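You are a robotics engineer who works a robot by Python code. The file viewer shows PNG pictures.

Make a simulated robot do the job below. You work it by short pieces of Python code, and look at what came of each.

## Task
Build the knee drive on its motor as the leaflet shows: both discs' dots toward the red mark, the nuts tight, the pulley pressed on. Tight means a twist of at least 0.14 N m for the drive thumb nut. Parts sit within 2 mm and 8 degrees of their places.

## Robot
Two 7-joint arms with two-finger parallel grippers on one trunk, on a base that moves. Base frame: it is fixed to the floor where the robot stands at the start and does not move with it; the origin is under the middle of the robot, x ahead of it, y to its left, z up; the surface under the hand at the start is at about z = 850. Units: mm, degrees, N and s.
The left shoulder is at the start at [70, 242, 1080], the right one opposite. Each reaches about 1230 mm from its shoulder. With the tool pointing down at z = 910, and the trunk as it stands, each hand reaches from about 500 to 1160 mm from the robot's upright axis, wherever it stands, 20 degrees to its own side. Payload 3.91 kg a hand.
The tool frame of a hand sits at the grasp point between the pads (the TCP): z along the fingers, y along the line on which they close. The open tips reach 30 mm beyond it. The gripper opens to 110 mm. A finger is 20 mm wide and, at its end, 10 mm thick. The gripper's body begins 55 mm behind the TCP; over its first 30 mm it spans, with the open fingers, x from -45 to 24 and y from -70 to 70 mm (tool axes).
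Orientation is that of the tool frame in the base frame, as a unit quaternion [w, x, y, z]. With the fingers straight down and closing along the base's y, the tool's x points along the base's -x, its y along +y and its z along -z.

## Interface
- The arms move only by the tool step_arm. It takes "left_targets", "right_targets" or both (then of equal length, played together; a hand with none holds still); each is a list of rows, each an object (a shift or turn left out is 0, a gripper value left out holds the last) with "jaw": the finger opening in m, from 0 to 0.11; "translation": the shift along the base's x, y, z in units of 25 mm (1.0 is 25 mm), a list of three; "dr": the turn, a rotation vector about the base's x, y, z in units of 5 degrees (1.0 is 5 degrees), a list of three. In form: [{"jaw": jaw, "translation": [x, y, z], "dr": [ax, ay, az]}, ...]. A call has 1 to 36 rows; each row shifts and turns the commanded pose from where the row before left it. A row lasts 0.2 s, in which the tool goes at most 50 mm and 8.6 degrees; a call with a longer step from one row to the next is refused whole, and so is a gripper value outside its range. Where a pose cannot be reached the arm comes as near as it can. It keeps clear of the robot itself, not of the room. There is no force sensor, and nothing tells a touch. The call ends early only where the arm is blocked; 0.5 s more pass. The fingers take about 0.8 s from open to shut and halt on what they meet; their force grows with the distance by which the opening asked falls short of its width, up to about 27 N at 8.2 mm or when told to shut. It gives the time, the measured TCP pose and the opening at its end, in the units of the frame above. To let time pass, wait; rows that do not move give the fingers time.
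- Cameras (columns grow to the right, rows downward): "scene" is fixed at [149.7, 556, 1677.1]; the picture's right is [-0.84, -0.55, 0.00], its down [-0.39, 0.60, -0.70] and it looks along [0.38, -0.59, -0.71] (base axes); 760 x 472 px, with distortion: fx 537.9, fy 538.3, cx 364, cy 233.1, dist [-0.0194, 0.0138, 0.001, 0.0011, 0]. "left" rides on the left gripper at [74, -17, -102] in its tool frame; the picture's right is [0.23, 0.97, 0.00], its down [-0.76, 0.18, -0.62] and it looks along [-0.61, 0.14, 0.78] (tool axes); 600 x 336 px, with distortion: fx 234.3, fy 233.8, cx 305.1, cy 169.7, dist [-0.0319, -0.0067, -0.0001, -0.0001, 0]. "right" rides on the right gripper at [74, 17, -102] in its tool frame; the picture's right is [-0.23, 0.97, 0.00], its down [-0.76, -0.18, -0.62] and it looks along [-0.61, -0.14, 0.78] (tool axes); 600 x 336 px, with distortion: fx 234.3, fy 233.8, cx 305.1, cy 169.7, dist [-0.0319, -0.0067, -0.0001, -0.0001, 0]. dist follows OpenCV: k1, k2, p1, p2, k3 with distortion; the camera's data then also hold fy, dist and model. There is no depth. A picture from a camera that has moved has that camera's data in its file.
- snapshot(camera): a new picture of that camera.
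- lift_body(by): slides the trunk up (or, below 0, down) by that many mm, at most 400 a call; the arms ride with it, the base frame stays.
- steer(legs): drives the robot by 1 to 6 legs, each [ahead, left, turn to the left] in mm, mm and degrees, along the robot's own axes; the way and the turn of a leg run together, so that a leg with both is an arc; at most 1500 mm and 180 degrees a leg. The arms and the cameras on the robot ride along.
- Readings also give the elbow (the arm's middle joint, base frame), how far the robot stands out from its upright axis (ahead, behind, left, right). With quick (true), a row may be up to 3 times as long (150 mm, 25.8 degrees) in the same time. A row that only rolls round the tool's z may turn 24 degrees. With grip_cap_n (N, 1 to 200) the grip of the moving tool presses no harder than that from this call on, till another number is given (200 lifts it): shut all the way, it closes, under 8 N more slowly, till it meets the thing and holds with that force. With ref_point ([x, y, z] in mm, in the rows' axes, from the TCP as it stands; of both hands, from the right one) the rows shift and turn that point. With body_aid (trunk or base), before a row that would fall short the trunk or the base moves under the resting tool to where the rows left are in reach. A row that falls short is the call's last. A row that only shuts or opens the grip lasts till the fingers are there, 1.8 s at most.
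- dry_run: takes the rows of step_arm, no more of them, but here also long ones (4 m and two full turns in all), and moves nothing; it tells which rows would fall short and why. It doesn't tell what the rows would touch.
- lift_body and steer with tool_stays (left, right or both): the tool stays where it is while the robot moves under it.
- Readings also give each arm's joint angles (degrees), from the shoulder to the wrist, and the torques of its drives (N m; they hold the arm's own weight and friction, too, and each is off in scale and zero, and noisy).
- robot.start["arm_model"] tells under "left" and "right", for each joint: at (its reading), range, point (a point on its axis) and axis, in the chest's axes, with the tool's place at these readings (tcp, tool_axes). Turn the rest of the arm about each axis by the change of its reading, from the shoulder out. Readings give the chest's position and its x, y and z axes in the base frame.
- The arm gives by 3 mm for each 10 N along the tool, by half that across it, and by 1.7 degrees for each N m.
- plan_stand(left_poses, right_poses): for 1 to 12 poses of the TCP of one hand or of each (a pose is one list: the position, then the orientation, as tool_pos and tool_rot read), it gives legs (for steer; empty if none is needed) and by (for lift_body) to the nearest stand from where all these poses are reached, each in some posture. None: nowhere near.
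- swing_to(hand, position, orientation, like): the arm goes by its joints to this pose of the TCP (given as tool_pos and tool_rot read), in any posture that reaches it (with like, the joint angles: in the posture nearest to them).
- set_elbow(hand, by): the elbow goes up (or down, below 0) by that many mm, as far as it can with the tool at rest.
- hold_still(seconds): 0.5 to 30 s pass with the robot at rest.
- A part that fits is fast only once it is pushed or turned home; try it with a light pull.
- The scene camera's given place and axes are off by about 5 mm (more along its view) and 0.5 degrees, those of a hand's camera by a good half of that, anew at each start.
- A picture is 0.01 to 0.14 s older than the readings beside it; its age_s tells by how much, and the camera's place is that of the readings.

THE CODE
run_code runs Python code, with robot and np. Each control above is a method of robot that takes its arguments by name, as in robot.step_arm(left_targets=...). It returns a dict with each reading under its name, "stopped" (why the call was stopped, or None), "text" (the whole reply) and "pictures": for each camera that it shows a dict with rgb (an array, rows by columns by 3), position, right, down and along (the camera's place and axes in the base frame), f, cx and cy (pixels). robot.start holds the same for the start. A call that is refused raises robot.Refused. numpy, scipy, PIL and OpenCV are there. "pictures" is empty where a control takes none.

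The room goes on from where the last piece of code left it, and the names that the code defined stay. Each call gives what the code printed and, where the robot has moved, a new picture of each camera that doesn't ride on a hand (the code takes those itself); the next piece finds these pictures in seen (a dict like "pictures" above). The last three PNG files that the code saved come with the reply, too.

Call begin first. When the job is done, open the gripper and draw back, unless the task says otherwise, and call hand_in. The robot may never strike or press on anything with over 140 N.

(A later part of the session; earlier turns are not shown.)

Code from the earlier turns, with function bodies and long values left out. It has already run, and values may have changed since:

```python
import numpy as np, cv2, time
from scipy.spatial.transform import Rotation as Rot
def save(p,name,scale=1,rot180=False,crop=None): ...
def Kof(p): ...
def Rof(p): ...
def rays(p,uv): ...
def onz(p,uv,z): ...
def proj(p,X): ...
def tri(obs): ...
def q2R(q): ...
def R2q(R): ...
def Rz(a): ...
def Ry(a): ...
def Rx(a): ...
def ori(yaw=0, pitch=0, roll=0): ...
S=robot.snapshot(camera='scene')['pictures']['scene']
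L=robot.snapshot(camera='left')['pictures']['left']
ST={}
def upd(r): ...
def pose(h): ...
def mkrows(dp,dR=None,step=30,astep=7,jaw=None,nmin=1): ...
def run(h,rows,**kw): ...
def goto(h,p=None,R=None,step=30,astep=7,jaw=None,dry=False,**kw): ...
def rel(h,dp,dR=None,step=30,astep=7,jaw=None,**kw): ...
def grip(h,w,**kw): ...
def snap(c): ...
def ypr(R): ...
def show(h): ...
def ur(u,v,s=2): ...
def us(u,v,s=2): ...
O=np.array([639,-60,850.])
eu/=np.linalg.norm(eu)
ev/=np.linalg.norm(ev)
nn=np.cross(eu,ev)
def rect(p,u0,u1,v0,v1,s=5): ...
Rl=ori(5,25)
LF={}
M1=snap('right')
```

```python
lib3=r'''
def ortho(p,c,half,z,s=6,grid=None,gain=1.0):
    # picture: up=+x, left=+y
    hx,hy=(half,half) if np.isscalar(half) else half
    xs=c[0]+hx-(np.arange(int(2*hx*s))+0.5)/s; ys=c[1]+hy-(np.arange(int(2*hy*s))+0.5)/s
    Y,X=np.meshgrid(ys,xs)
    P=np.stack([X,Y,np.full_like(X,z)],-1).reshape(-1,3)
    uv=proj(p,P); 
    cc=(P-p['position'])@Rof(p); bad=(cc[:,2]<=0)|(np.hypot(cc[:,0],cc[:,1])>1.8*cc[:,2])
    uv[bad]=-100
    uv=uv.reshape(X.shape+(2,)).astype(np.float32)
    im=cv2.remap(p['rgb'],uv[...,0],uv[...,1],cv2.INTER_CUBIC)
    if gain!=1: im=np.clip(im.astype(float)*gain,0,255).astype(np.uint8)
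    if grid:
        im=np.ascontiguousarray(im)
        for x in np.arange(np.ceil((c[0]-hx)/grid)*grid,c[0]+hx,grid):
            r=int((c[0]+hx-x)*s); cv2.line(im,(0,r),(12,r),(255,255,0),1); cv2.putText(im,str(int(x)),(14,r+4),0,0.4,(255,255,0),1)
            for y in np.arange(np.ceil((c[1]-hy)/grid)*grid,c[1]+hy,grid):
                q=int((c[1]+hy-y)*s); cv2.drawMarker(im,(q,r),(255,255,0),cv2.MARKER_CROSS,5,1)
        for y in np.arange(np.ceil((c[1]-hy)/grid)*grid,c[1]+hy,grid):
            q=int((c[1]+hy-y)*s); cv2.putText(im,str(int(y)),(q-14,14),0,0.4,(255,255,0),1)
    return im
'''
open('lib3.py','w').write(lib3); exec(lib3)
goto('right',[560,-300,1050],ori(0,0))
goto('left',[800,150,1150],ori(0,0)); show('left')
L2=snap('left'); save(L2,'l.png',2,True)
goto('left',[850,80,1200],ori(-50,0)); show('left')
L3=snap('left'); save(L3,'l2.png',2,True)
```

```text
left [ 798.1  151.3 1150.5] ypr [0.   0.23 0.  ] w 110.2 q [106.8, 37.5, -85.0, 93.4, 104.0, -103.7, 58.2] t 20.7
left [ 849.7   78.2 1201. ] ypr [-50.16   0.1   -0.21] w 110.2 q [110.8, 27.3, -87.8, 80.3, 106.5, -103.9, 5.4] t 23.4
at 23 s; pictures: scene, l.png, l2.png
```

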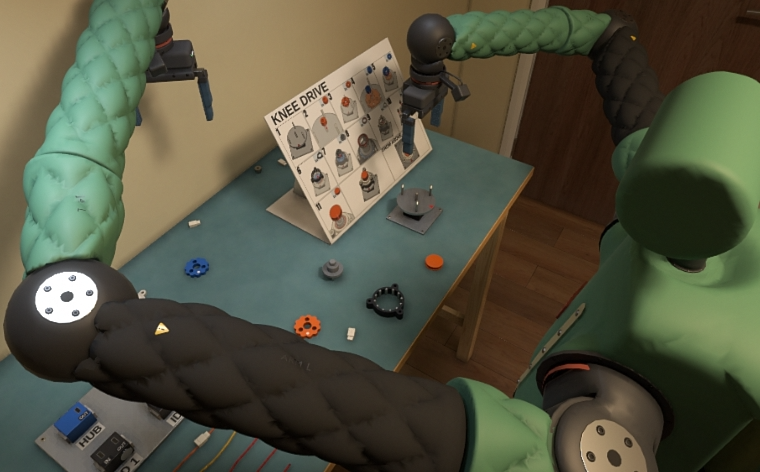

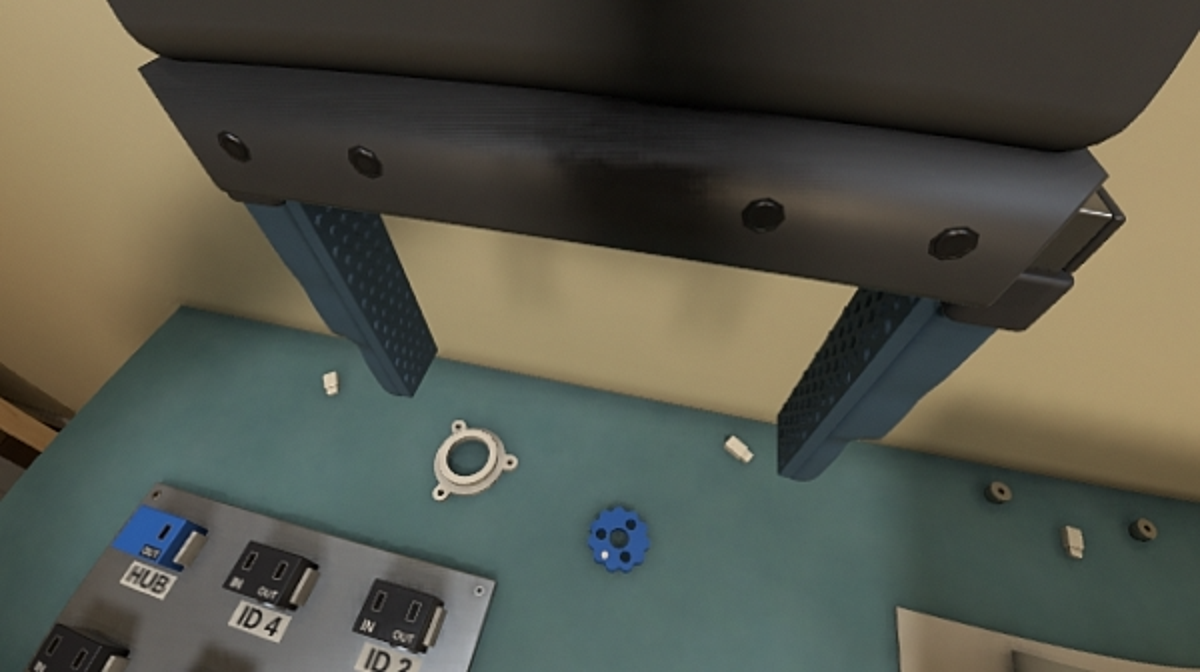

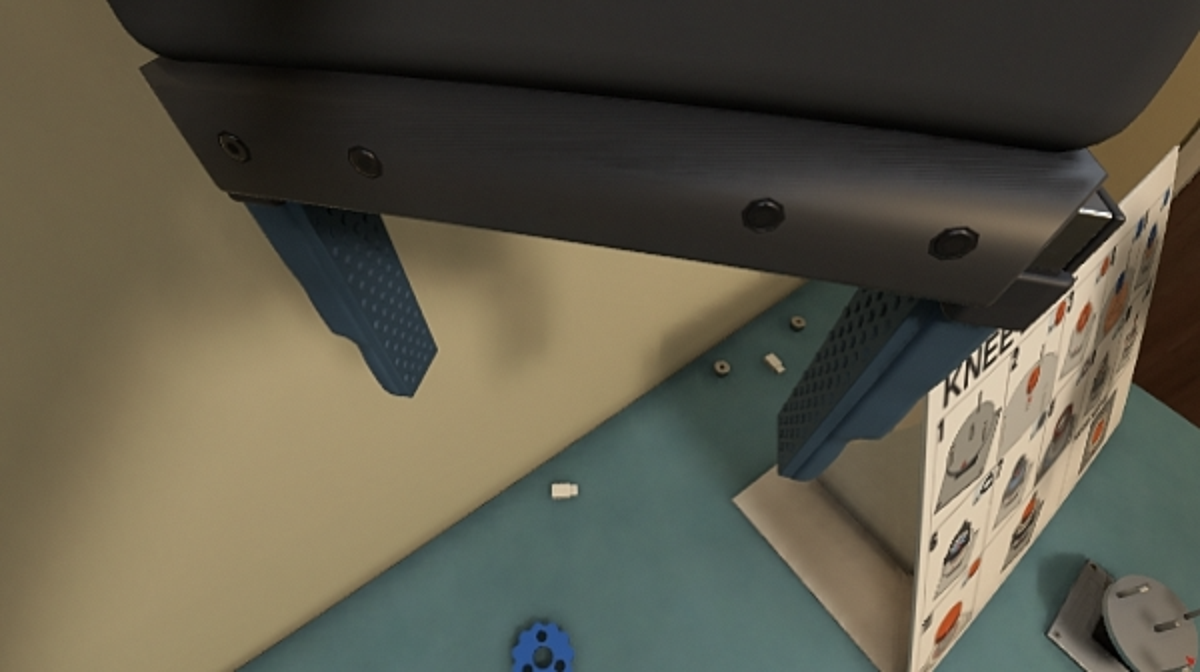

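```python
print('nutA',tri([(L2,ur(1001,492)),(L3,ur(722,368)),(S,us(516,337))]))
print('nutB',tri([(L2,ur(1147,529)),(L3,ur(799,322))]))
print('conn',tri([(L2,ur(1074,542)),(L3,ur(775,363))]))
print('standcorner',tri([(L2,ur(897,607)),(L3,ur(734,499)),(S,us(533,418))]))
print('bdisc',tri([(L2,ur(619,538)),(L3,ur(543,656)),(S,us(394,534))]))
print('cap',tri([(L2,ur(469,458)),(L,us(515,358))]))
print('walledge',onz(L2,[ur(181,307),ur(600,387),ur(1000,463),ur(1190,498)],850), onz(L3,[ur(240,668),ur(550,459),ur(805,283)],850))
print('TL',tri([(L3,ur(930,388)),(S,us(529,234))]))
print('TR',tri([(L3,ur(1178,147)),(S,np.array([388,39]))]))
save(ortho(L2,(870,50),(160,450),850,1.5,50),'o.png')
```

```text
nutA (array([ 940.06, -180.78,  850.95]), [array([ 5.5, -0.6]), array([ 1.6, -0.5]), array([ 2.5, -3.9])])
nutB (array([ 920.25, -291.2 ,  876.39]), [array([0.3, 0.1]), array([-0.2,  0.1])])
conn (array([ 900.47, -225.28,  870.47]), [array([0.5, 0.2]), array([-0.3,  0.1])])
standcorner (array([829.16, -81.39, 843.55]), [array([ 4.1, -0.3]), array([2.1, 0.4]), array([ 2.6, -2.6])])
bdisc (array([834.17, 136.41, 840.94]), [array([ 2.4, -0.2]), array([0.4, 2. ]), array([ 1.5, -0.6])])
cap (array([865.51, 273.8 , 860.7 ]), [array([-0.1, -0.1]), array([0. , 0.1])])
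walledge [[ 962.94  682.98  850.  ]
 [ 970.72  178.72  850.  ]
 [ 973.48 -199.22  850.  ]
 [ 973.1  -383.8   850.  ]] [[ 966.44  341.51  850.  ]
 [ 966.75   37.94  850.  ]
 [ 967.16 -380.45  850.  ]]
TL (array([ 782.37,  -68.51, 1113.28]), [array([ 4.8, -4.6]), array([ 1.2, -3. ])])
TR (array([ 760.25, -472.49, 1115.23]), [array([ 2.2, -6.4]), array([-0.6, -4.8])])
at 23 s; pictures: o.png
```

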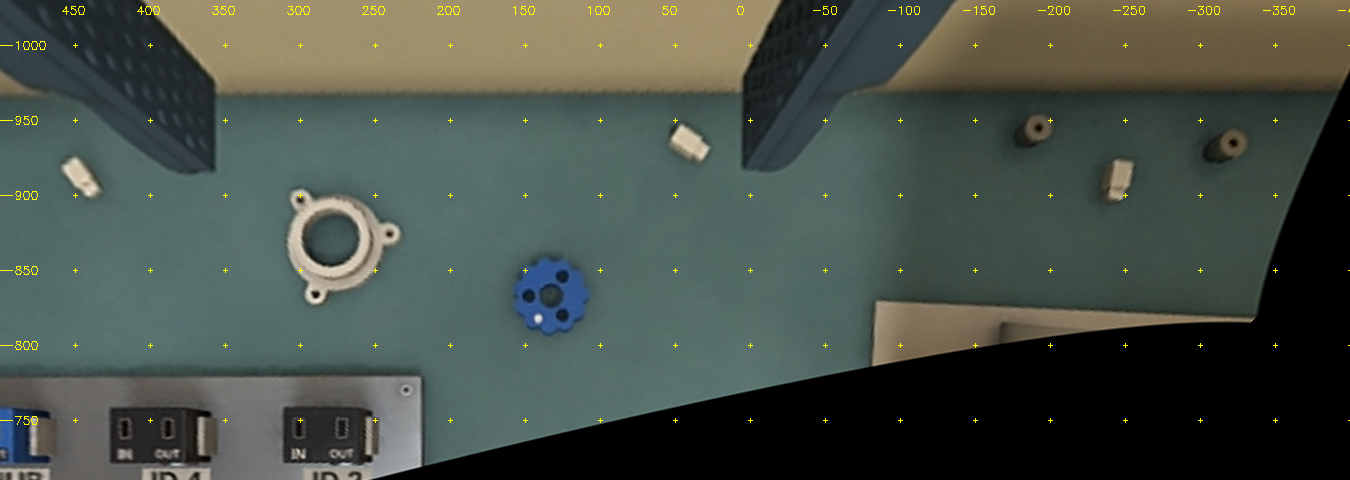

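```python
def P(p,R): return [float(x) for x in p]+R2q(R)
goto('left',[650,200,1100],ori(0,0))
lp=[P([540,-245,900],ori(-30)),P([540,-245,900],ori(0)),P([468,157,880],ori(0)),P([428,266,880],ori(0)),P([459,7,880],ori(0)),P([430,-132,880],ori(0)),P([866,274,880],ori(0)),P([550,315,880],ori(0))]
print(robot.plan_stand(left_poses=lp)['text'])
for q in lp:
    p0,R0=pose('left')
    dR=q2R(q[3:])*R0.inv()
    rows=[{'translation':list((np.array(q[:3])-p0)/25),'dr':list(np.degrees(dR.as_rotvec())/5)}]
    print(q[:3],robot.dry_run(left_targets=rows)['text'])
```

```text
legs: []
by: 200.0
[540.0, -245.0, 900.0] left hand would fall short: row 1 (row 1: the arm would meet the other arm; short by 67.0 mm and 4.0 degrees; the last pose is in reach with the trunk moved by 150.0 mm; with body_aid the robot looks for a place from which the rows are in reach)
[540.0, -245.0, 900.0] left hand would fall short: row 1 (row 1: the arm would meet the other arm; short by 67.0 mm and 0.0 degrees; the last pose is in reach with the trunk moved by 150.0 mm; with body_aid the robot looks for a place from which the rows are in reach)
[468.0, 157.0, 880.0] every row is in reach
[428.0, 266.0, 880.0] left hand would fall short: row 1 (row 1: joint 4 at its end (1 is at the shoulder); short by 55.0 mm and 0.0 degrees; the last pose is in reach with the trunk moved by 150.0 mm; with body_aid the robot looks for a place from which the rows are in reach)
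[459.0, 7.0, 880.0] every row is in reach
[430.0, -132.0, 880.0] every row is in reach
[866.0, 274.0, 880.0] every row is in reach
[550.0, 315.0, 880.0] every row is in reach
at 26 s; pictures: scene
```

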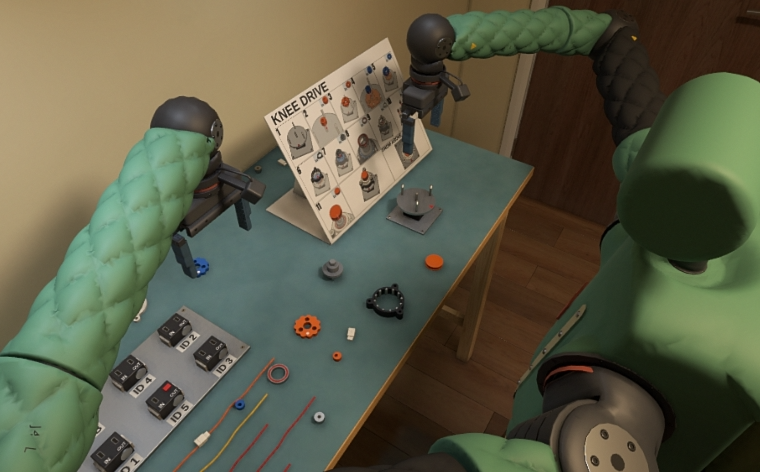

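```python
goto('right',[520,-520,1000],ori(0,0))
upd(robot.lift_body(by=150)); show('left'); show('right')
goto('left',[560,50,1100],ori(0,0))
goto('left',[545,-245,1020],ori(0,0),dry=True)
goto('left',[545,-245,1020],ori(0,0)); print(ST['text'])
p=snap('left'); save(p,'l.png',2,True)
```

```text
left [ 649.3  201.2 1250.4] ypr [ 0.12 -0.23  0.23] w 110.2 q [113.4, 51.1, -93.8, 116.6, 109.4, -96.3, 66.3] t 31.4
right [ 520.2 -519.1 1150. ] ypr [0.   0.11 0.  ] w 110.2 q [94.8, 90.6, -80.7, 127.1, -81.7, 101.0, -142.7] t 31.4
every row is in reach
time: 36.2
left_tool_pos: [544.6, -244.3, 1020.1]
left_tool_rot: [0.001, 0.002, 1.0, -0.001]
left_width: 110.2
left_joint angles: [98.3, 4.5, -99.5, 108.5, 94.5, -78.8, 102.7]
left_joint torques: [46.21, 1.66, 18.46, -1.17, -0.03, 0.3, -0.02]
left_elbow: [605.9, 248.3, 1306.6]
right_tool_pos: [517.7, -517.8, 1151.1]
right_tool_rot: [0.001, 0.0, 1.0, 0.0]
right_width: 110.2
right_joint angles: [94.8, 90.5, -80.6, 127.7, -81.8, 101.1, -142.0]
right_joint torques: [16.83, -2.84, 15.95, -3.01, -0.14, 0.0, -0.06]
right_elbow: [99.9, -788.3, 1244.0]
left joints allow a turn about the tool's z of: [270.0, -70.0]
trunk travel left (down, up): [-681.0, 259.0]
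robot x, y, heading: [-2.2, -4.6, 0.0]
stands out: [694.0, 270.0, 322.0, 873.0]
chest position: [10.5, -5.7, 1235.0]
chest axes: [[1.0, 0.0, -0.0076], [0.0, 1.0, 0.0051], [0.0076, -0.0051, 1.0]]
at 36 s; pictures: scene, l.png
```

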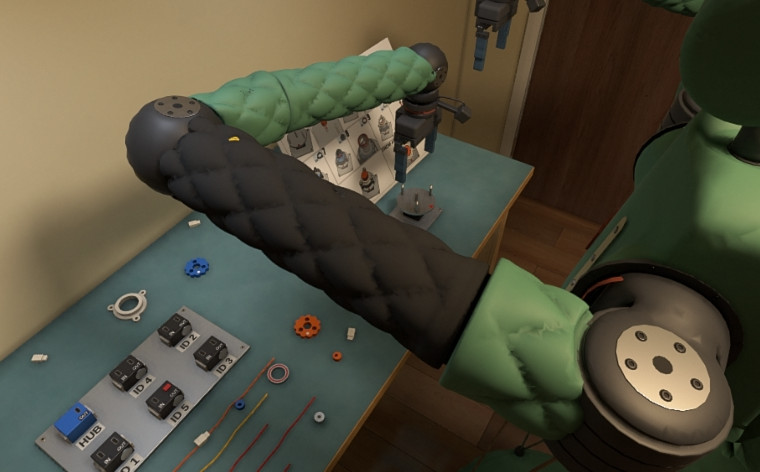

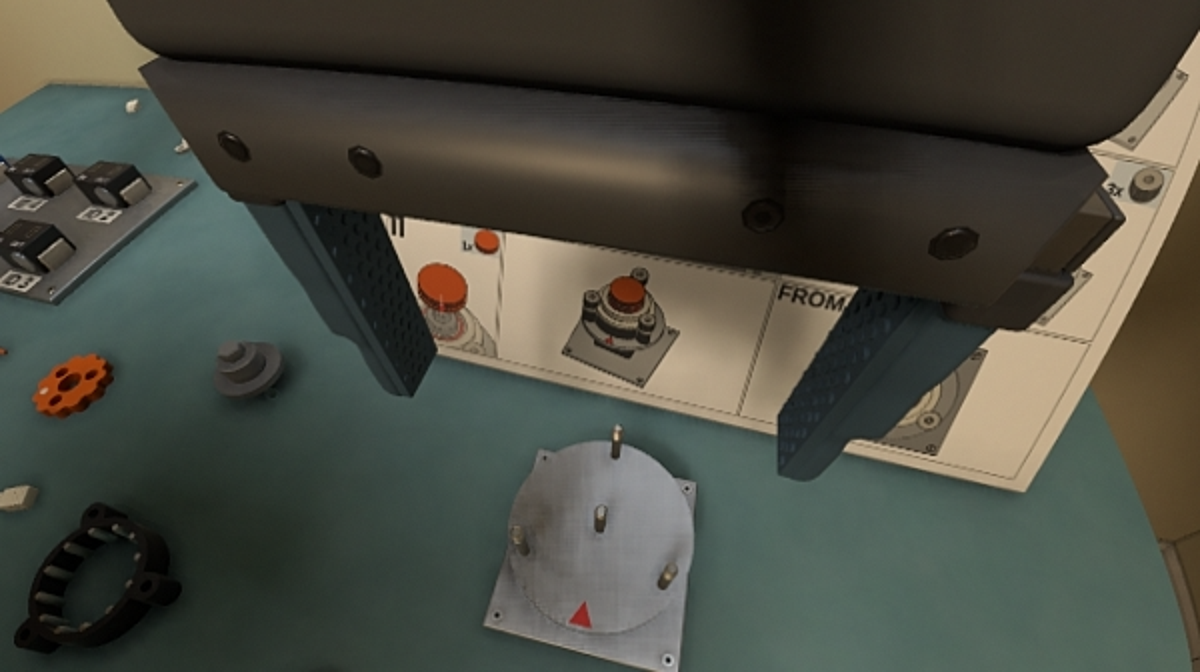

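```python
def snapT(h):
    p=snap(h); p['tp'],p['tR']=pose(h); return p
CAL=[]
for (pos,yaw) in [([545,-245,970],0),([545,-245,970],55),([545,-245,970],-50),([545,-245,970],-100),([545,-245,970],-150),([545,-245,970],-200),([545,-245,970],-250),([545,-245,1030],-180),([545,-245,1030],-90),([545,-245,1030],0)]:
    goto('left',pos,ori(yaw),astep=8)
    upd(robot.hold_still(seconds=0.5))
    p=snapT('left'); CAL.append(p); show('left')
ims=[ortho(p,(543,-245),65,885,3) for p in CAL]
save(np.vstack([np.hstack(ims[:4]),np.hstack(ims[4:8]),np.hstack(ims[8:]+[ims[0]*0]*2)]),'o.png')
save(CAL[0],'l.png',2,True)
print(CAL[0]['position'],CAL[0]['tp']+CAL[0]['tR'].apply([74,-17,-102]))
```

```text
left [ 545.7 -246.   970. ] ypr [ 0.   -0.11  0.11] w 110.2 q [95.4, 3.8, -102.6, 107.7, 91.2, -76.5, 103.2] t 37.7
left [ 544.4 -246.1  971.2] ypr [55.03 -0.21 -0.41] w 110.2 q [96.3, 3.9, -102.8, 108.1, 91.5, -75.7, 158.5] t 40.0
left [ 543.8 -244.   969.9] ypr [-50.05   0.05  -0.1 ] w 110.2 q [95.0, 4.1, -102.2, 108.0, 90.7, -77.0, 53.2] t 43.7
left [ 546.  -244.8  969.9] ypr [-99.98   0.31   0.19] w 110.2 q [94.7, 4.2, -101.9, 107.9, 90.4, -77.0, 3.3] t 45.9
left [ 544.4 -244.3  969.4] ypr [-149.87    0.05   -0.25] w 110.2 q [94.6, 4.1, -101.9, 107.8, 90.6, -77.5, -46.6] t 48.1
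left [ 545.8 -246.1  969.5] ypr [159.96   0.21   0.15] w 110.2 q [94.6, 4.2, -101.7, 107.7, 90.6, -77.3, -97.0] t 50.3
left [ 544.1 -243.1  971.4] ypr [109.95  -0.23   0.12] w 110.2 q [94.2, 4.4, -101.4, 108.0, 90.3, -77.6, -147.0] t 52.6
left [ 546.2 -246.9 1027.9] ypr [179.77   0.    -0.23] w 110.2 q [98.8, 4.4, -98.9, 108.1, 95.4, -79.5, -77.5] t 55.4
left [ 544.3 -243.1 1031.8] ypr [-89.84  -0.49   0.  ] w 110.2 q [101.7, 4.1, -101.5, 108.5, 97.5, -76.5, 12.4] t 58.7
left [ 545.2 -246.3 1030.5] ypr [0.11 0.11 0.23] w 110.2 q [106.6, 2.8, -105.7, 108.2, 101.3, -71.2, 101.3] t 62.0
[ 470.9 -261.8 1072.3] [ 471.9  -263.2  1072.11]
at 62 s; pictures: scene, o.png, l.png
```

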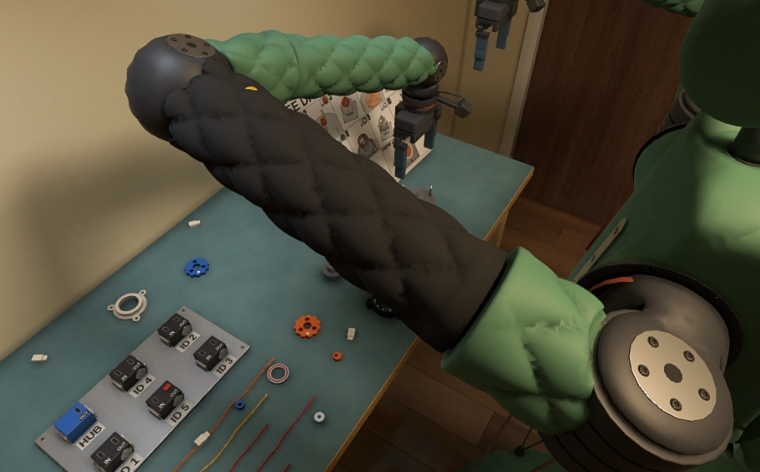

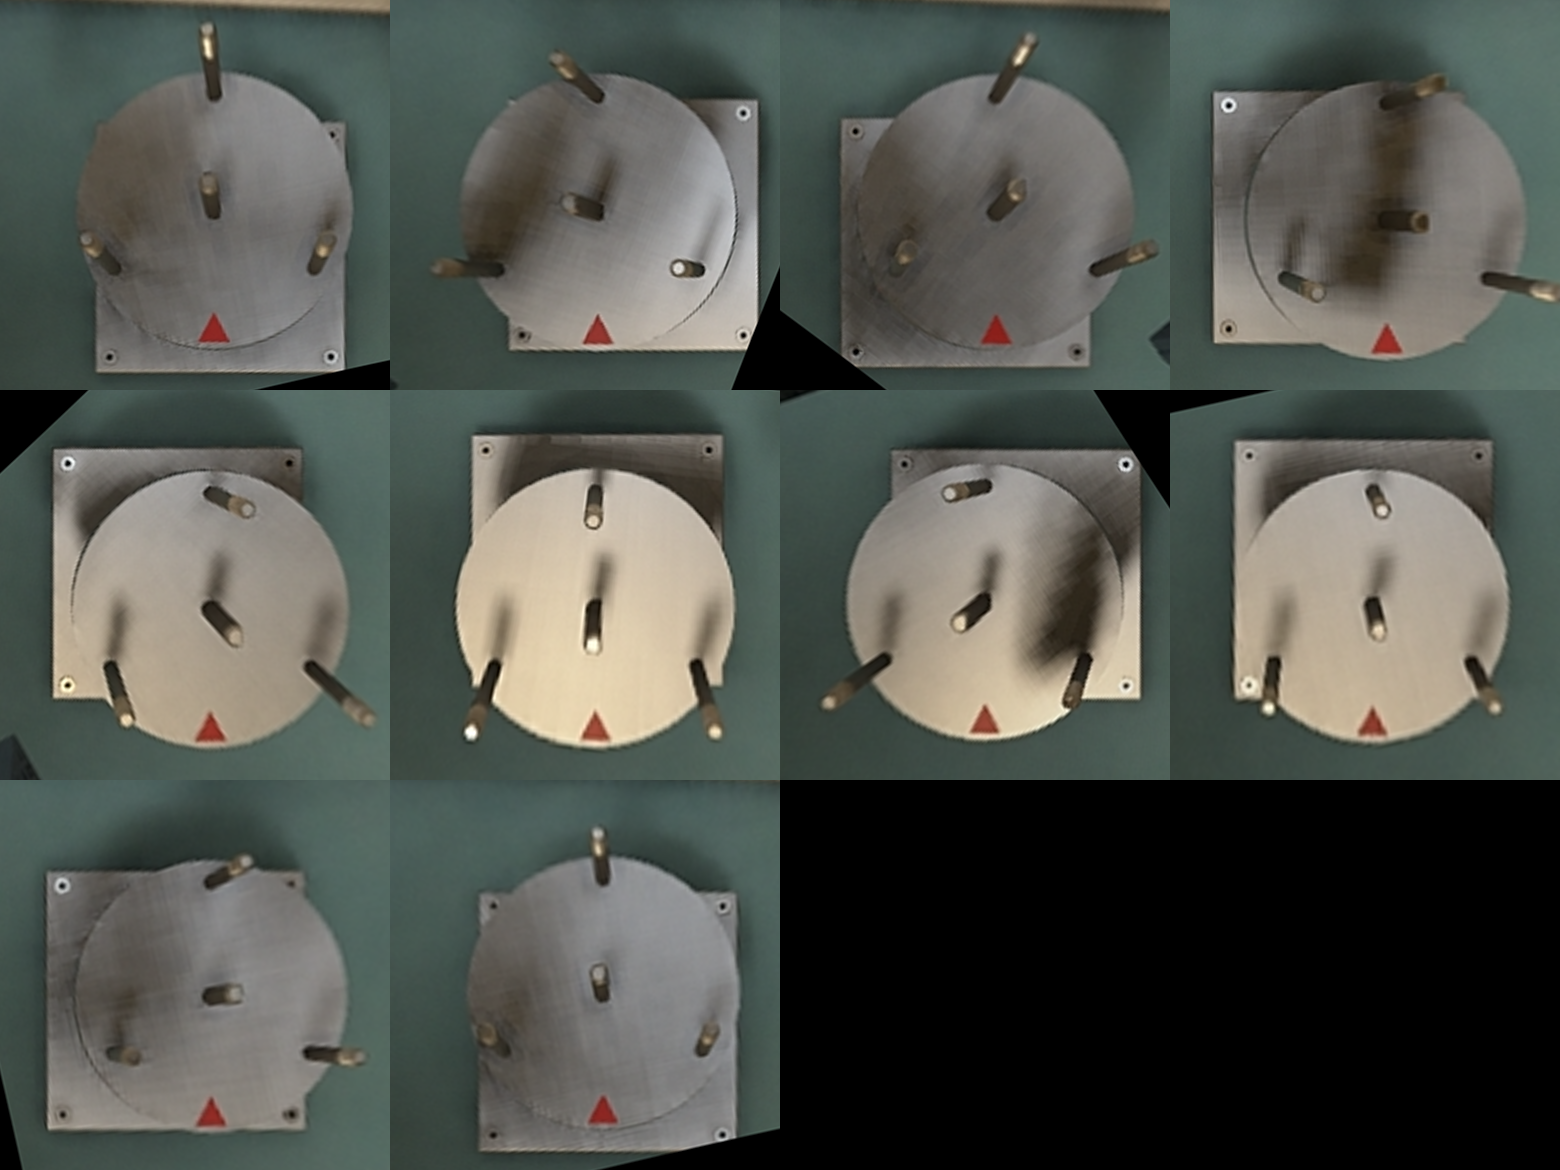

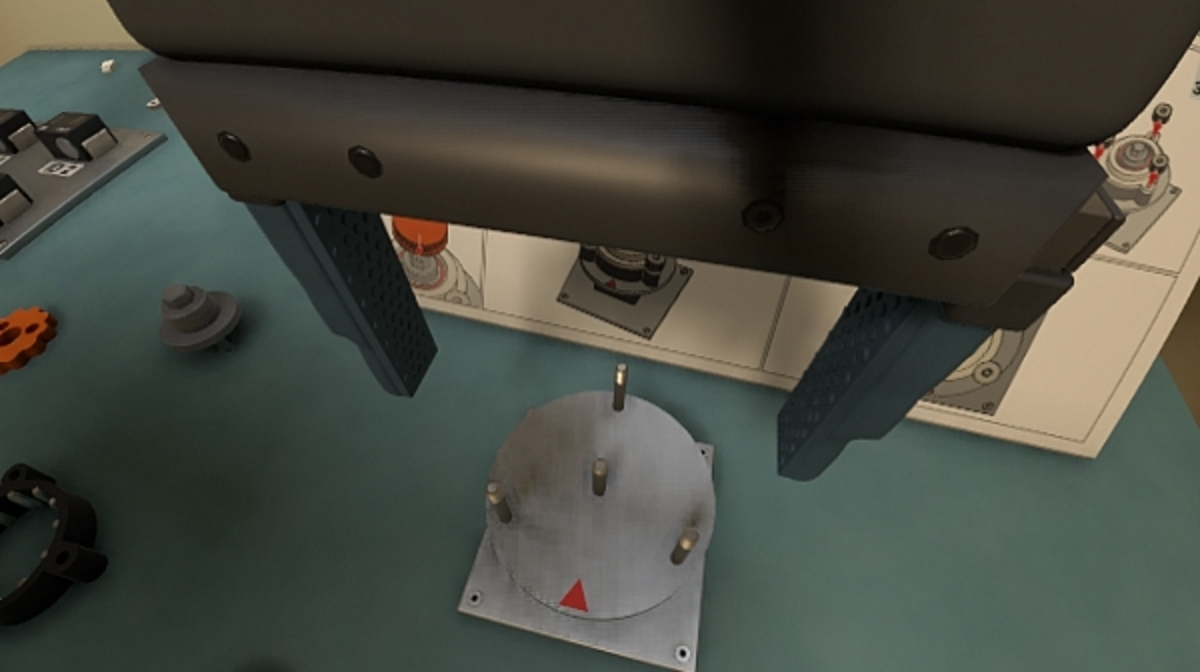

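```python
for p in CAL:
    Rc=p['tR'].inv().as_matrix()@Rof(p)
    print(p['tR'].inv().apply(p['position']-p['tp']), Rot.from_matrix(Rc).as_rotvec(degrees=True), p['age_s'])
for i in range(4):
    r=upd(robot.hold_still(seconds=0.5)); p=snap('left'); print(r['left_tool_pos'],r['left_tool_rot'],p['position'],p['along'].tolist(),r['left_joint angles'],r['left_joint torques'])
```

```text
[  75.    -15.6  -102.18] [-32.32 -26.05  73.76] 0.023
[  73.1   -14.86 -101.43] [-32.6  -25.63  73.81] 0.049
[  74.32  -16.13 -100.53] [-32.5  -25.78  73.8 ] 0.036
[  74.65  -18.88 -103.17] [-32.49 -25.84  73.71] 0.029
[  74.33  -18.3  -101.29] [-32.62 -25.69  73.69] 0.021
[  72.6   -19.42 -103.41] [-32.5  -25.55  73.92] 0.03
[  73.18  -18.9  -100.45] [-32.67 -25.65  73.93] 0.023
[  73.22  -20.51 -103.72] [-32.59 -25.74  73.66] 0.04
[  75.11  -16.39 -101.67] [-32.59 -25.9   73.74] 0.019
[  73.43  -15.34 -102.31] [-32.59 -25.69  73.91] 0.041
[545.3, -246.3, 1030.4] [0.001, -0.001, 1.0, 0.002] [ 471.6 -262.2 1132.6] [0.6078, 0.1468, -0.7804] [106.6, 2.8, -105.7, 108.1, 101.3, -71.2, 101.3] [45.59, 4.6, 18.32, -4.07, -0.11, 0.13, 0.01]
[545.3, -246.3, 1030.4] [0.001, -0.001, 1.0, 0.002] [ 471.6 -262.2 1132.6] [0.6078, 0.1468, -0.7804] [106.6, 2.8, -105.7, 108.2, 101.3, -71.2, 101.3] [45.62, 4.38, 17.58, -3.63, 0.02, 0.1, -0.04]
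[545.3, -246.3, 1030.5] [0.001, -0.001, 1.0, 0.002] [ 471.6 -262.2 1132.6] [0.6078, 0.1468, -0.7804] [106.6, 2.8, -105.7, 108.2, 101.3, -71.2, 101.3] [46.02, 3.4, 16.95, -3.3, -0.02, 0.21, 0.0]
[545.3, -246.3, 1030.4] [0.001, -0.001, 1.0, 0.002] [ 471.6 -262.2 1132.6] [0.6078, 0.1468, -0.7804] [106.6, 2.8, -105.7, 108.2, 101.3, -71.2, 101.3] [45.87, 3.56, 17.39, -3.15, 0.06, 0.13, -0.07]
at 64 s; pictures: scene
```

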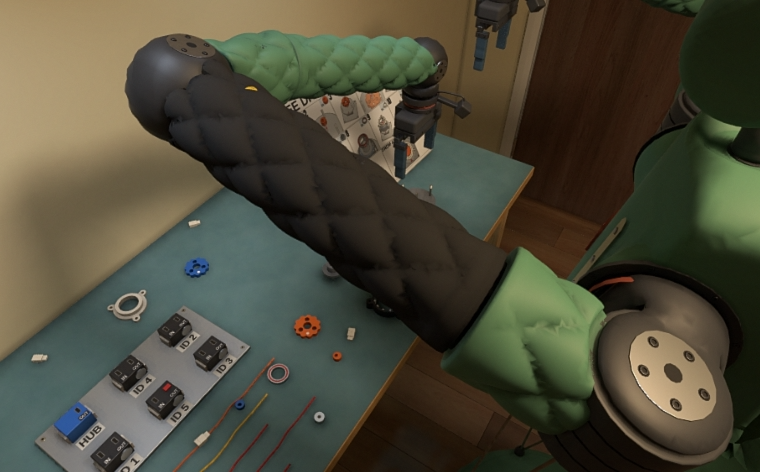

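```python
from scipy.optimize import least_squares
from scipy.ndimage import map_coordinates, gaussian_filter
def mos2uv(i,x,y):
    col=i%4; row=i//4
    xx=x-390*col; yy=y-390*row
    X=np.array([543+65-(yy+0.5)/3,-245+65-(xx+0.5)/3,885])
    return proj(CAL[i],X)
# screws: FL (far-left), FR, NL, NR
clk={0:{'NL':(109,357),'NR':(331,357),'FR':(333,134)},
1:{'FR':(743,113),'NR':(743,334),'NL':(522,335)},
2:{'FL':(855,131),'NL':(855,352),'NR':(1076,352)},
3:{'FL':(1228,105),'NL':(1228,328)},
4:{'FL':(67,463),'FR':(289,463),'NL':(67,685)},
5:{'FL':(486,450),'FR':(708,450)},
6:{'FL':(904,464),'FR':(1126,464),'NR':(1126,686)},
7:{'FL':(1249,456),'FR':(1479,456),'NL':(1249,685)},
8:{'FL':(62,885),'NL':(62,1114),'NR':(291,1114)},
9:{'FL':(493,905),'FR':(723,905),'NL':(493,1135),'NR':(723,1135)}}
def darkc(p,uv,r=2.2):
    g=p['rgb'].astype(float).mean(2)
    u=np.array(uv,float)
    d=np.arange(-r,r+.01,0.2); DX,DY=np.meshgrid(d,d); m=(DX**2+DY**2<=r*r)
    for it in range(8):
        v=map_coordinates(g,[u[1]+DY,u[0]+DX],order=3,prefilter=False)
        w=np.clip(np.median(v[m])-v,0,None)*m
        u=u+np.array([(w*DX).sum(),(w*DY).sum()])/w.sum()
    return u
def redc(p,uv,r=14):
    a=p['rgb'].astype(float); u0,v0=int(round(uv[0])),int(round(uv[1]))
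    w=a[max(0,v0-r):v0+r+1,u0-r:u0+r+1]; 
    s=(w[...,0]-w[...,1]); bg=np.median(s); top=np.percentile(s,97)
    s=np.clip((s-bg)/(top-bg),0,1); s[s<0.15]=0
    Y,X=np.mgrid[max(0,v0-r):max(0,v0-r)+s.shape[0],u0-r:u0+r+1]
    return np.array([(s*X).sum(),(s*Y).sum()])/s.sum()
OBS=[]
for i,dd in clk.items():
    for k,v in dd.items():
        u=mos2uv(i,*v); u2=darkc(CAL[i],u); OBS.append((i,k,u2))
    OBS.append((i,'T',redc(CAL[i],proj(CAL[i],[497,-250,885]))))
names=['FL','FR','NL','NR','T']
X0={k:tri([(CAL[i],u) for i,kk,u in OBS if kk==k])[0] for k in names}; print(X0)
def corr(p,c):
    q=dict(p); R=Rof(p); q['position']=p['position']+R@c[:3]
    R2_=R@Rot.from_rotvec(c[3:6],degrees=True).as_matrix()
    q['right'],q['down'],q['along']=R2_.T; return q
def res(x):
    Q=[corr(p,x[:6]) for p in CAL]; X=dict(zip(names,x[6:].reshape(-1,3)))
    return np.r_[np.concatenate([proj(Q[i],X[k])-u for i,k,u in OBS]),x[:3]/3*0.2,x[3:6]/0.3*0.2]
x0=np.r_[np.zeros(6),np.concatenate([X0[k] for k in names])]
s=least_squares(res,x0); print(s.x[:6]); print(s.x[6:].reshape(-1,3)); print(np.std(s.fun[:-6]))
for o,r_ in zip(OBS,s.fun[:-6].reshape(-1,2)): print(o[0],o[1],r_,end='; ')
```

```text
{'FL': array([ 580.58, -205.34,  847.14]), 'FR': array([ 581.17, -294.12,  846.75]), 'NL': array([ 491.99, -205.88,  847.29]), 'NR': array([ 492.5 , -294.81,  847.01]), 'T': array([ 496.57, -249.85,  887.64])}
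[ 1.34  2.05  1.86 -0.14 -0.22  0.57]
[[ 579.88 -207.6   857.74]
 [ 578.9  -292.49  857.06]
 [ 494.97 -206.88  857.83]
 [ 494.1  -291.58  857.52]
 [ 498.61 -249.27  895.89]]
0.5180997614196693
0 NL [0.54 0.35]; 0 NR [0.46 0.09]; 0 FR [ 1.15 -0.1 ]; 0 T [0.45 0.31]; 1 FR [-1.05  0.13]; 1 NR [-1.33  0.42]; 1 NL [-0.94  0.37]; 1 T [-1.3   0.42]; 2 FL [ 0.1 -0. ]; 2 NL [-0.37 -0.82]; 2 NR [-0.43 -0.43]; 2 T [-0.51 -0.65]; 3 FL [ 0.6  -0.34]; 3 NL [ 1.01 -0.02]; 3 T [ 1.09 -0.71]; 4 FL [-0.28 -0.11]; 4 FR [-0.4  -0.12]; 4 NL [-0.25  0.23]; 4 T [-0.23  0.26]; 5 FL [0.34 0.13]; 5 FR [-0.17  0.3 ]; 5 T [0.17 0.01]; 6 FL [0.17 0.27]; 6 FR [ 0.56 -0.1 ]; 6 NR [0.5  0.12]; 6 T [0.83 0.34]; 7 FL [0.79 0.07]; 7 FR [ 0.67 -0.07]; 7 NL [1.01 0.39]; 7 T [0.86 0.38]; 8 FL [-0.21 -0.1 ]; 8 NL [-0.66 -0.18]; 8 NR [-0.59 -0.08]; 8 T [-0.87 -0.17]; 9 FL [-0.13  0.13]; 9 FR [-0.19 -0.09]; 9 NL [-0.42 -0.14]; 9 NR [-0.35 -0.24]; 9 T [-0.36 -0.01];
at 64 s; pictures: none, as the robot has not moved
```

```python
lib4=r'''
CMD={}
def sync(h): CMD[h]=pose(h)
def mv(h,p=None,R=None,step=30,astep=7,jaw=None,nmin=1,**kw):
    p0,R0=CMD[h]
    p=p0 if p is None else np.asarray(p,float); R=R0 if R is None else R
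    rows=mkrows(p-p0,R*R0.inv(),step,astep,jaw,nmin)
    r=run(h,rows,**kw)
    CMD[h]=(p,R)
    pm,Rm=pose(h); e=pm-p; ea=np.degrees((Rm*R.inv()).magnitude())
    if r.get('stopped') or np.linalg.norm(e)>4.5 or ea>1.5: print('dev',h,e,ea, r['text'].split('\n')[0])
    return r
def dmv(h,d,dyaw=0,**kw):
    p0,R0=CMD[h]; return mv(h,p0+np.asarray(d,float),Rz(dyaw)*R0,**kw)
def dry(h,p,R):
    p0,R0=CMD[h]
    rows=mkrows(np.asarray(p,float)-p0,R*R0.inv(),100,25)
    return robot.dry_run(**{h+'_targets':rows})['text']
def wait(s=0.5): return upd(robot.hold_still(seconds=s))
def snapT(h):
    p=snap(h); p['tp'],p['tR']=pose(h); p['cmd']=CMD.get(h); p['h']=h; return p
'''
open('lib4.py','w').write(lib4); exec(lib4)
sync('left'); sync('right')
CMD['left']=(CMD['left'][0],ori(0))
for (pos,R) in [([545,-245,975],ori(0,25)),([560,-245,975],ori(0,-20)),([545,-245,985],ori(0,0,25)),([545,-245,985],ori(0,0,-25)),([530,-245,990],ori(-90,25)),([540,-235,985],ori(50,25)),([545,-245,955],ori(0,0))]:
    t=dry('left',pos,R)
    if 'every' not in t: print(t); continue
    mv('left',pos,R)
    wait()
    p=snapT('left'); CAL.append(p); show('left')
cL=s.x[:6].copy()
ims=[ortho(corr(p,cL),(537,-249.5),65,857.5,3) for p in CAL[10:]]
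save(np.vstack([np.hstack(ims[:4]),np.hstack(ims[4:]+[ims[0]*0]*(8-len(ims)))]),'o.png')
```

```text
left [ 546.2 -244.3  975.8] ypr [ 0.1  25.18  0.1 ] w 110.2 q [112.1, -4.4, -115.9, 115.1, 75.1, -68.4, 123.4] t 65.7
left [ 559.9 -245.6  975.8] ypr [  0.02 -19.92   0.12] w 110.2 q [96.9, 3.9, -105.3, 99.1, 114.9, -74.0, 87.9] t 68.0
left [ 545.2 -246.3  984.5] ypr [-0.19  0.31 25.41] w 110.2 q [108.7, -8.9, -113.7, 98.9, 109.7, -86.8, 98.9] t 70.0
left [ 544.  -243.9  985.3] ypr [  0.14   0.09 -24.37] w 110.2 q [99.6, 11.2, -107.1, 115.4, 84.5, -48.6, 106.3] t 72.6
left [ 528.7 -245.3  989.1] ypr [-90.08  25.16   0.35] w 110.2 q [103.2, 10.0, -110.1, 117.2, 84.5, -44.3, 19.5] t 76.1
left [ 539.3 -234.6  986.6] ypr [49.92 25.31  0.72] w 110.2 q [99.0, -3.7, -104.9, 107.3, 85.6, -96.5, 160.2] t 81.0
left [ 543.9 -243.8  955.5] ypr [0.11 0.46 0.69] w 110.2 q [91.4, 4.1, -100.7, 107.6, 87.4, -80.0, 103.8] t 83.4
at 83 s; pictures: scene, o.png
```

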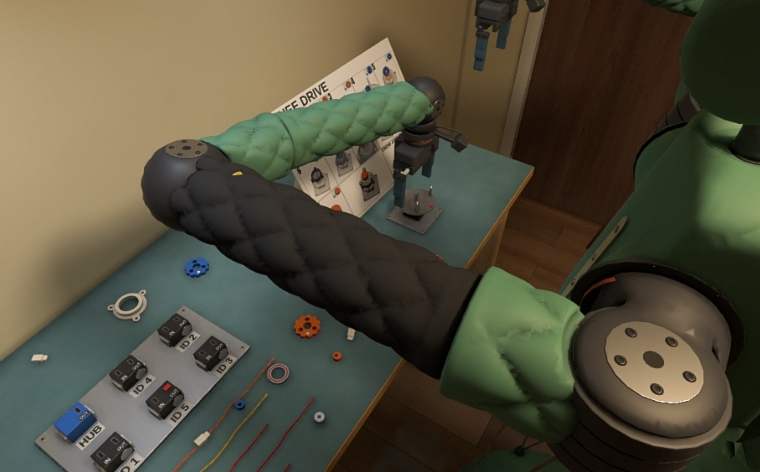

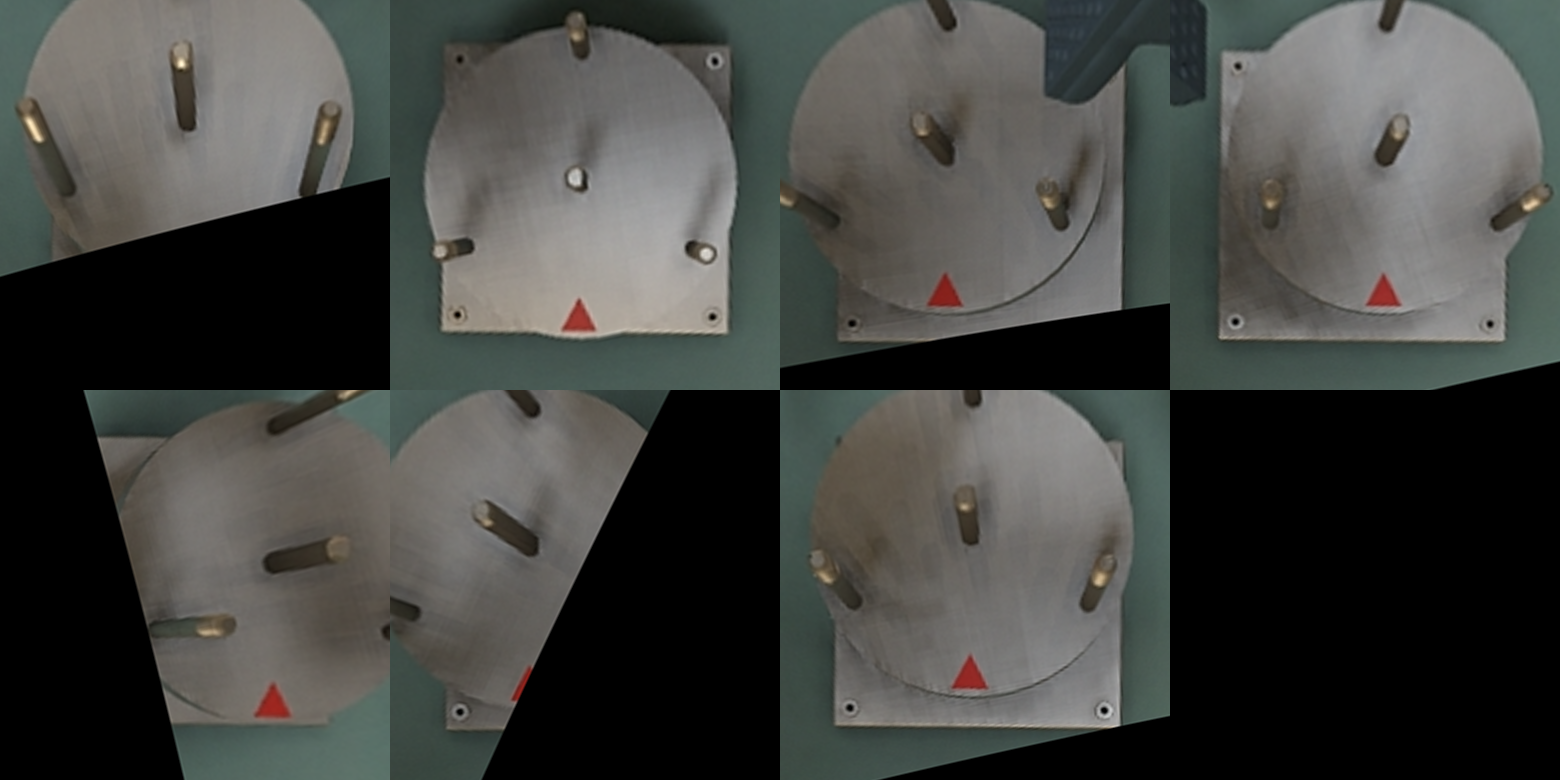

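```python
def mos2uv2(i,x,y):
    j=i-10; col=j%4; row=j//4
    xx=x-390*col; yy=y-390*row
    X=np.array([537+65-(yy+0.5)/3,-249.5+65-(xx+0.5)/3,857.5])
    return proj(corr(CAL[i],cL),X)
clk2={11:{'FL':(459,60),'FR':(715,61),'NL':(458,315),'NR':(712,317),'T':(579,320)},12:{'NL':(852,324),'T':(945,295)},13:{'FL':(1238,66),'NL':(1235,322),'NR':(1490,324),'T':(1384,295)},14:{'T':(273,705)},15:{'NL':(460,712)},16:{'NL':(850,708),'NR':(1104,710),'T':(970,677)}}
for i,dd in clk2.items():
    for k,v in dd.items():
        u=mos2uv2(i,*v); OBS.append((i,k,redc(CAL[i],u) if k=='T' else darkc(CAL[i],u)))
N=len(CAL)
def pert(p,d):
    q=dict(p); q['position']=p['position']+d[:3]
    R=Rot.from_rotvec(d[3:6],degrees=True).as_matrix()@Rof(p)
    q['right'],q['down'],q['along']=R.T; return q
def res(x):
    D=x[21:].reshape(N,6)
    Q=[pert(corr(p,x[:6]),d) for p,d in zip(CAL,D)]; X=dict(zip(names,x[6:21].reshape(-1,3)))
    return np.r_[np.concatenate([proj(Q[i],X[k])-u for i,k,u in OBS])/0.12,x[:3]/3,x[3:6]/0.4,(D/np.array([.5,.5,.5,.1,.1,.1])).ravel()]
x0=np.r_[s.x[:21],np.zeros(6*N)]
s2=least_squares(res,x0); print(s2.x[:6]); print(s2.x[6:21].reshape(-1,3)); print(np.std(s2.fun[:2*len(OBS)])*0.12)
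print(s2.x[21:].reshape(N,6))
print(np.sqrt(np.diag(np.linalg.inv(s2.jac.T@s2.jac)))[:21])
cL=s2.x[:6].copy()
Q=[pert(corr(p,cL),d) for p,d in zip(CAL,s2.x[21:].reshape(N,6))]
ims=[ortho(Q[i],(537,-249.5),10,915,15) for i in [0,1,2,3,4,5,6,10,11,12,13,14,15,16,7]]
save(np.vstack([np.hstack(ims[:5]),np.hstack(ims[5:10]),np.hstack(ims[10:])]),'o.png')
```

```text
[ 0.52  0.55  4.69 -0.11  0.21  0.11]
[[ 579.4  -207.55  855.9 ]
 [ 579.45 -291.88  856.24]
 [ 495.16 -207.6   855.84]
 [ 495.25 -291.81  856.05]
 [ 499.29 -249.73  893.98]]
0.0733305068359086
[[ 0.48 -0.    0.12  0.07  0.03  0.09]
 [ 0.99 -0.17  0.27 -0.02 -0.11 -0.05]
 [-0.34  0.13  0.65 -0.02  0.   -0.03]
 [ 0.5  -0.05 -1.21  0.02 -0.05  0.04]
 [ 0.01  0.13  0.33  0.01 -0.   -0.02]
 [-0.1  -0.04 -0.48 -0.01 -0.   -0.05]
 [-0.08 -0.33  0.6   0.03 -0.03 -0.01]
 [ 0.12 -0.35  0.02 -0.07 -0.03  0.09]
 [-0.39  0.12  0.31 -0.01  0.02 -0.07]
 [ 0.26 -0.19  0.03 -0.08 -0.01  0.02]
 [-0.   -0.    0.    0.   -0.   -0.  ]
 [-0.79 -0.28 -0.59 -0.    0.1  -0.04]
 [ 0.25  0.01  0.21  0.05 -0.03 -0.01]
 [ 0.8   0.34 -0.54  0.   -0.06  0.05]
 [-0.61 -0.09  0.12 -0.02  0.07 -0.05]
 [-0.32  0.14  0.07  0.02  0.04  0.03]
 [-0.79  0.61  0.09  0.06  0.01  0.02]]
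[0.31 0.53 0.91 0.1  0.13 0.15 0.29 0.3  1.02 0.32 0.36 1.03 0.35 0.31 1.01 0.37 0.38 1.03 0.31 0.22 0.84]
at 83 s; pictures: o.png
```

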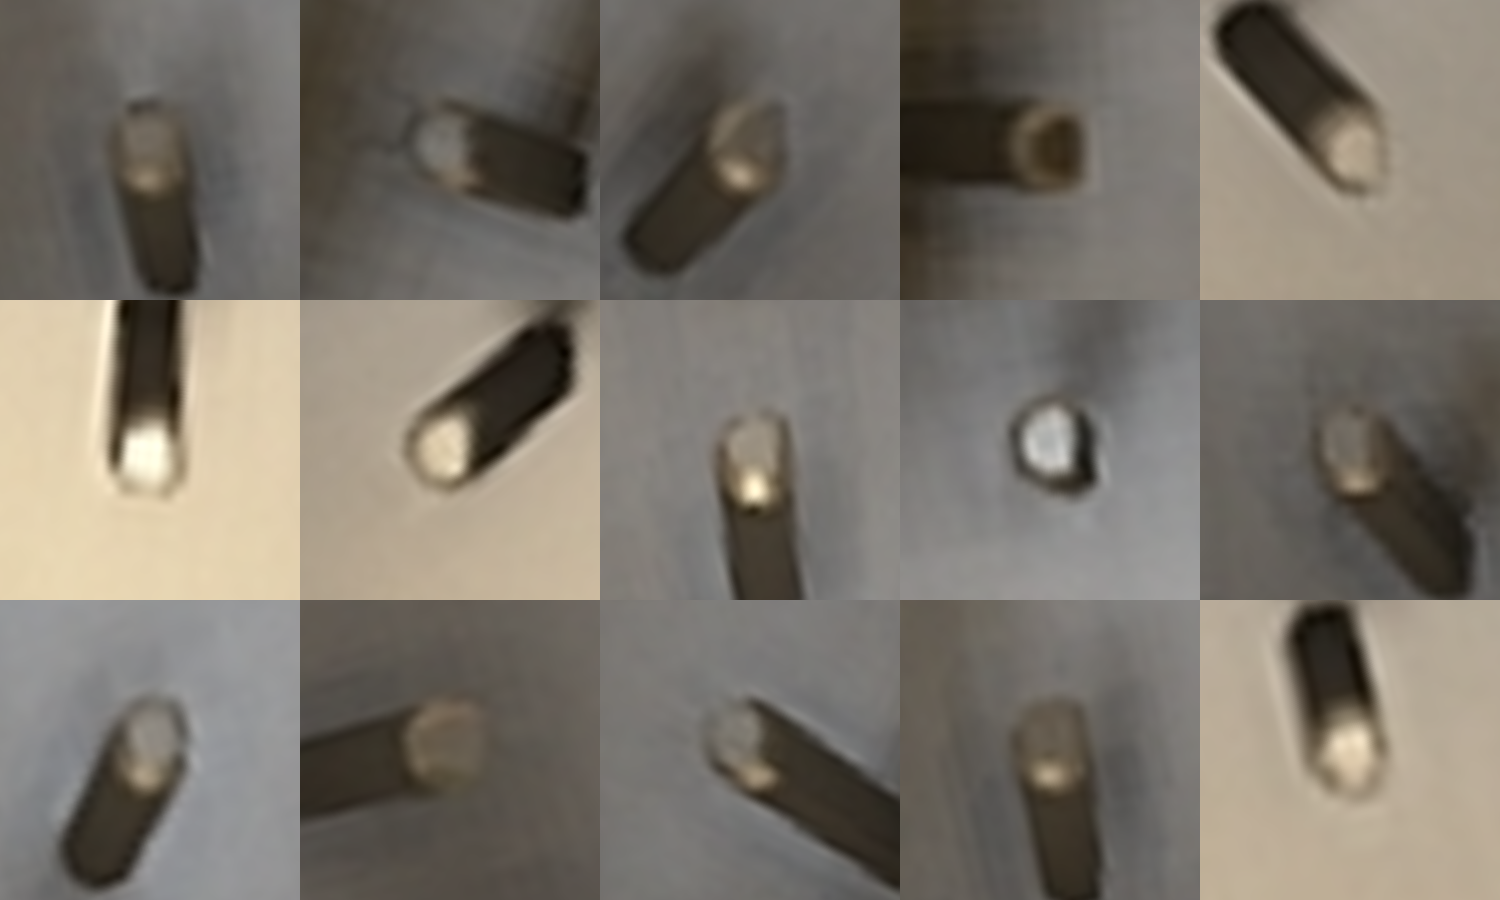

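```python
C0=np.array([537.3,-249.7])
rows=[]
for ang in (0,120,240):
    c=C0+38*np.array([np.cos(np.radians(ang)),np.sin(np.radians(ang))])
    rows.append(np.hstack([ortho(Q[i],c,8,922,12) for i in [0,1,3,4,5,6,11,16]]))
save(np.vstack(rows),'o.png')
save(ortho(Q[5],C0,55,893.8,9,10),'o2.png')
mv('left',[520,-100,1000],ori(0))
mv('left',[470,155,915],ori(0,0)); wait(); show('left')
A1=snapT('left'); save(A1,'l.png',2,True)
```

```text
left [468.4 155.6 915. ] ypr [ 0.   -0.    0.34] w 110.2 q [91.9, 51.0, -111.4, 141.0, 74.6, -76.9, 91.7] t 88.1
at 88 s; pictures: scene, o.png, o2.png, l.png
```

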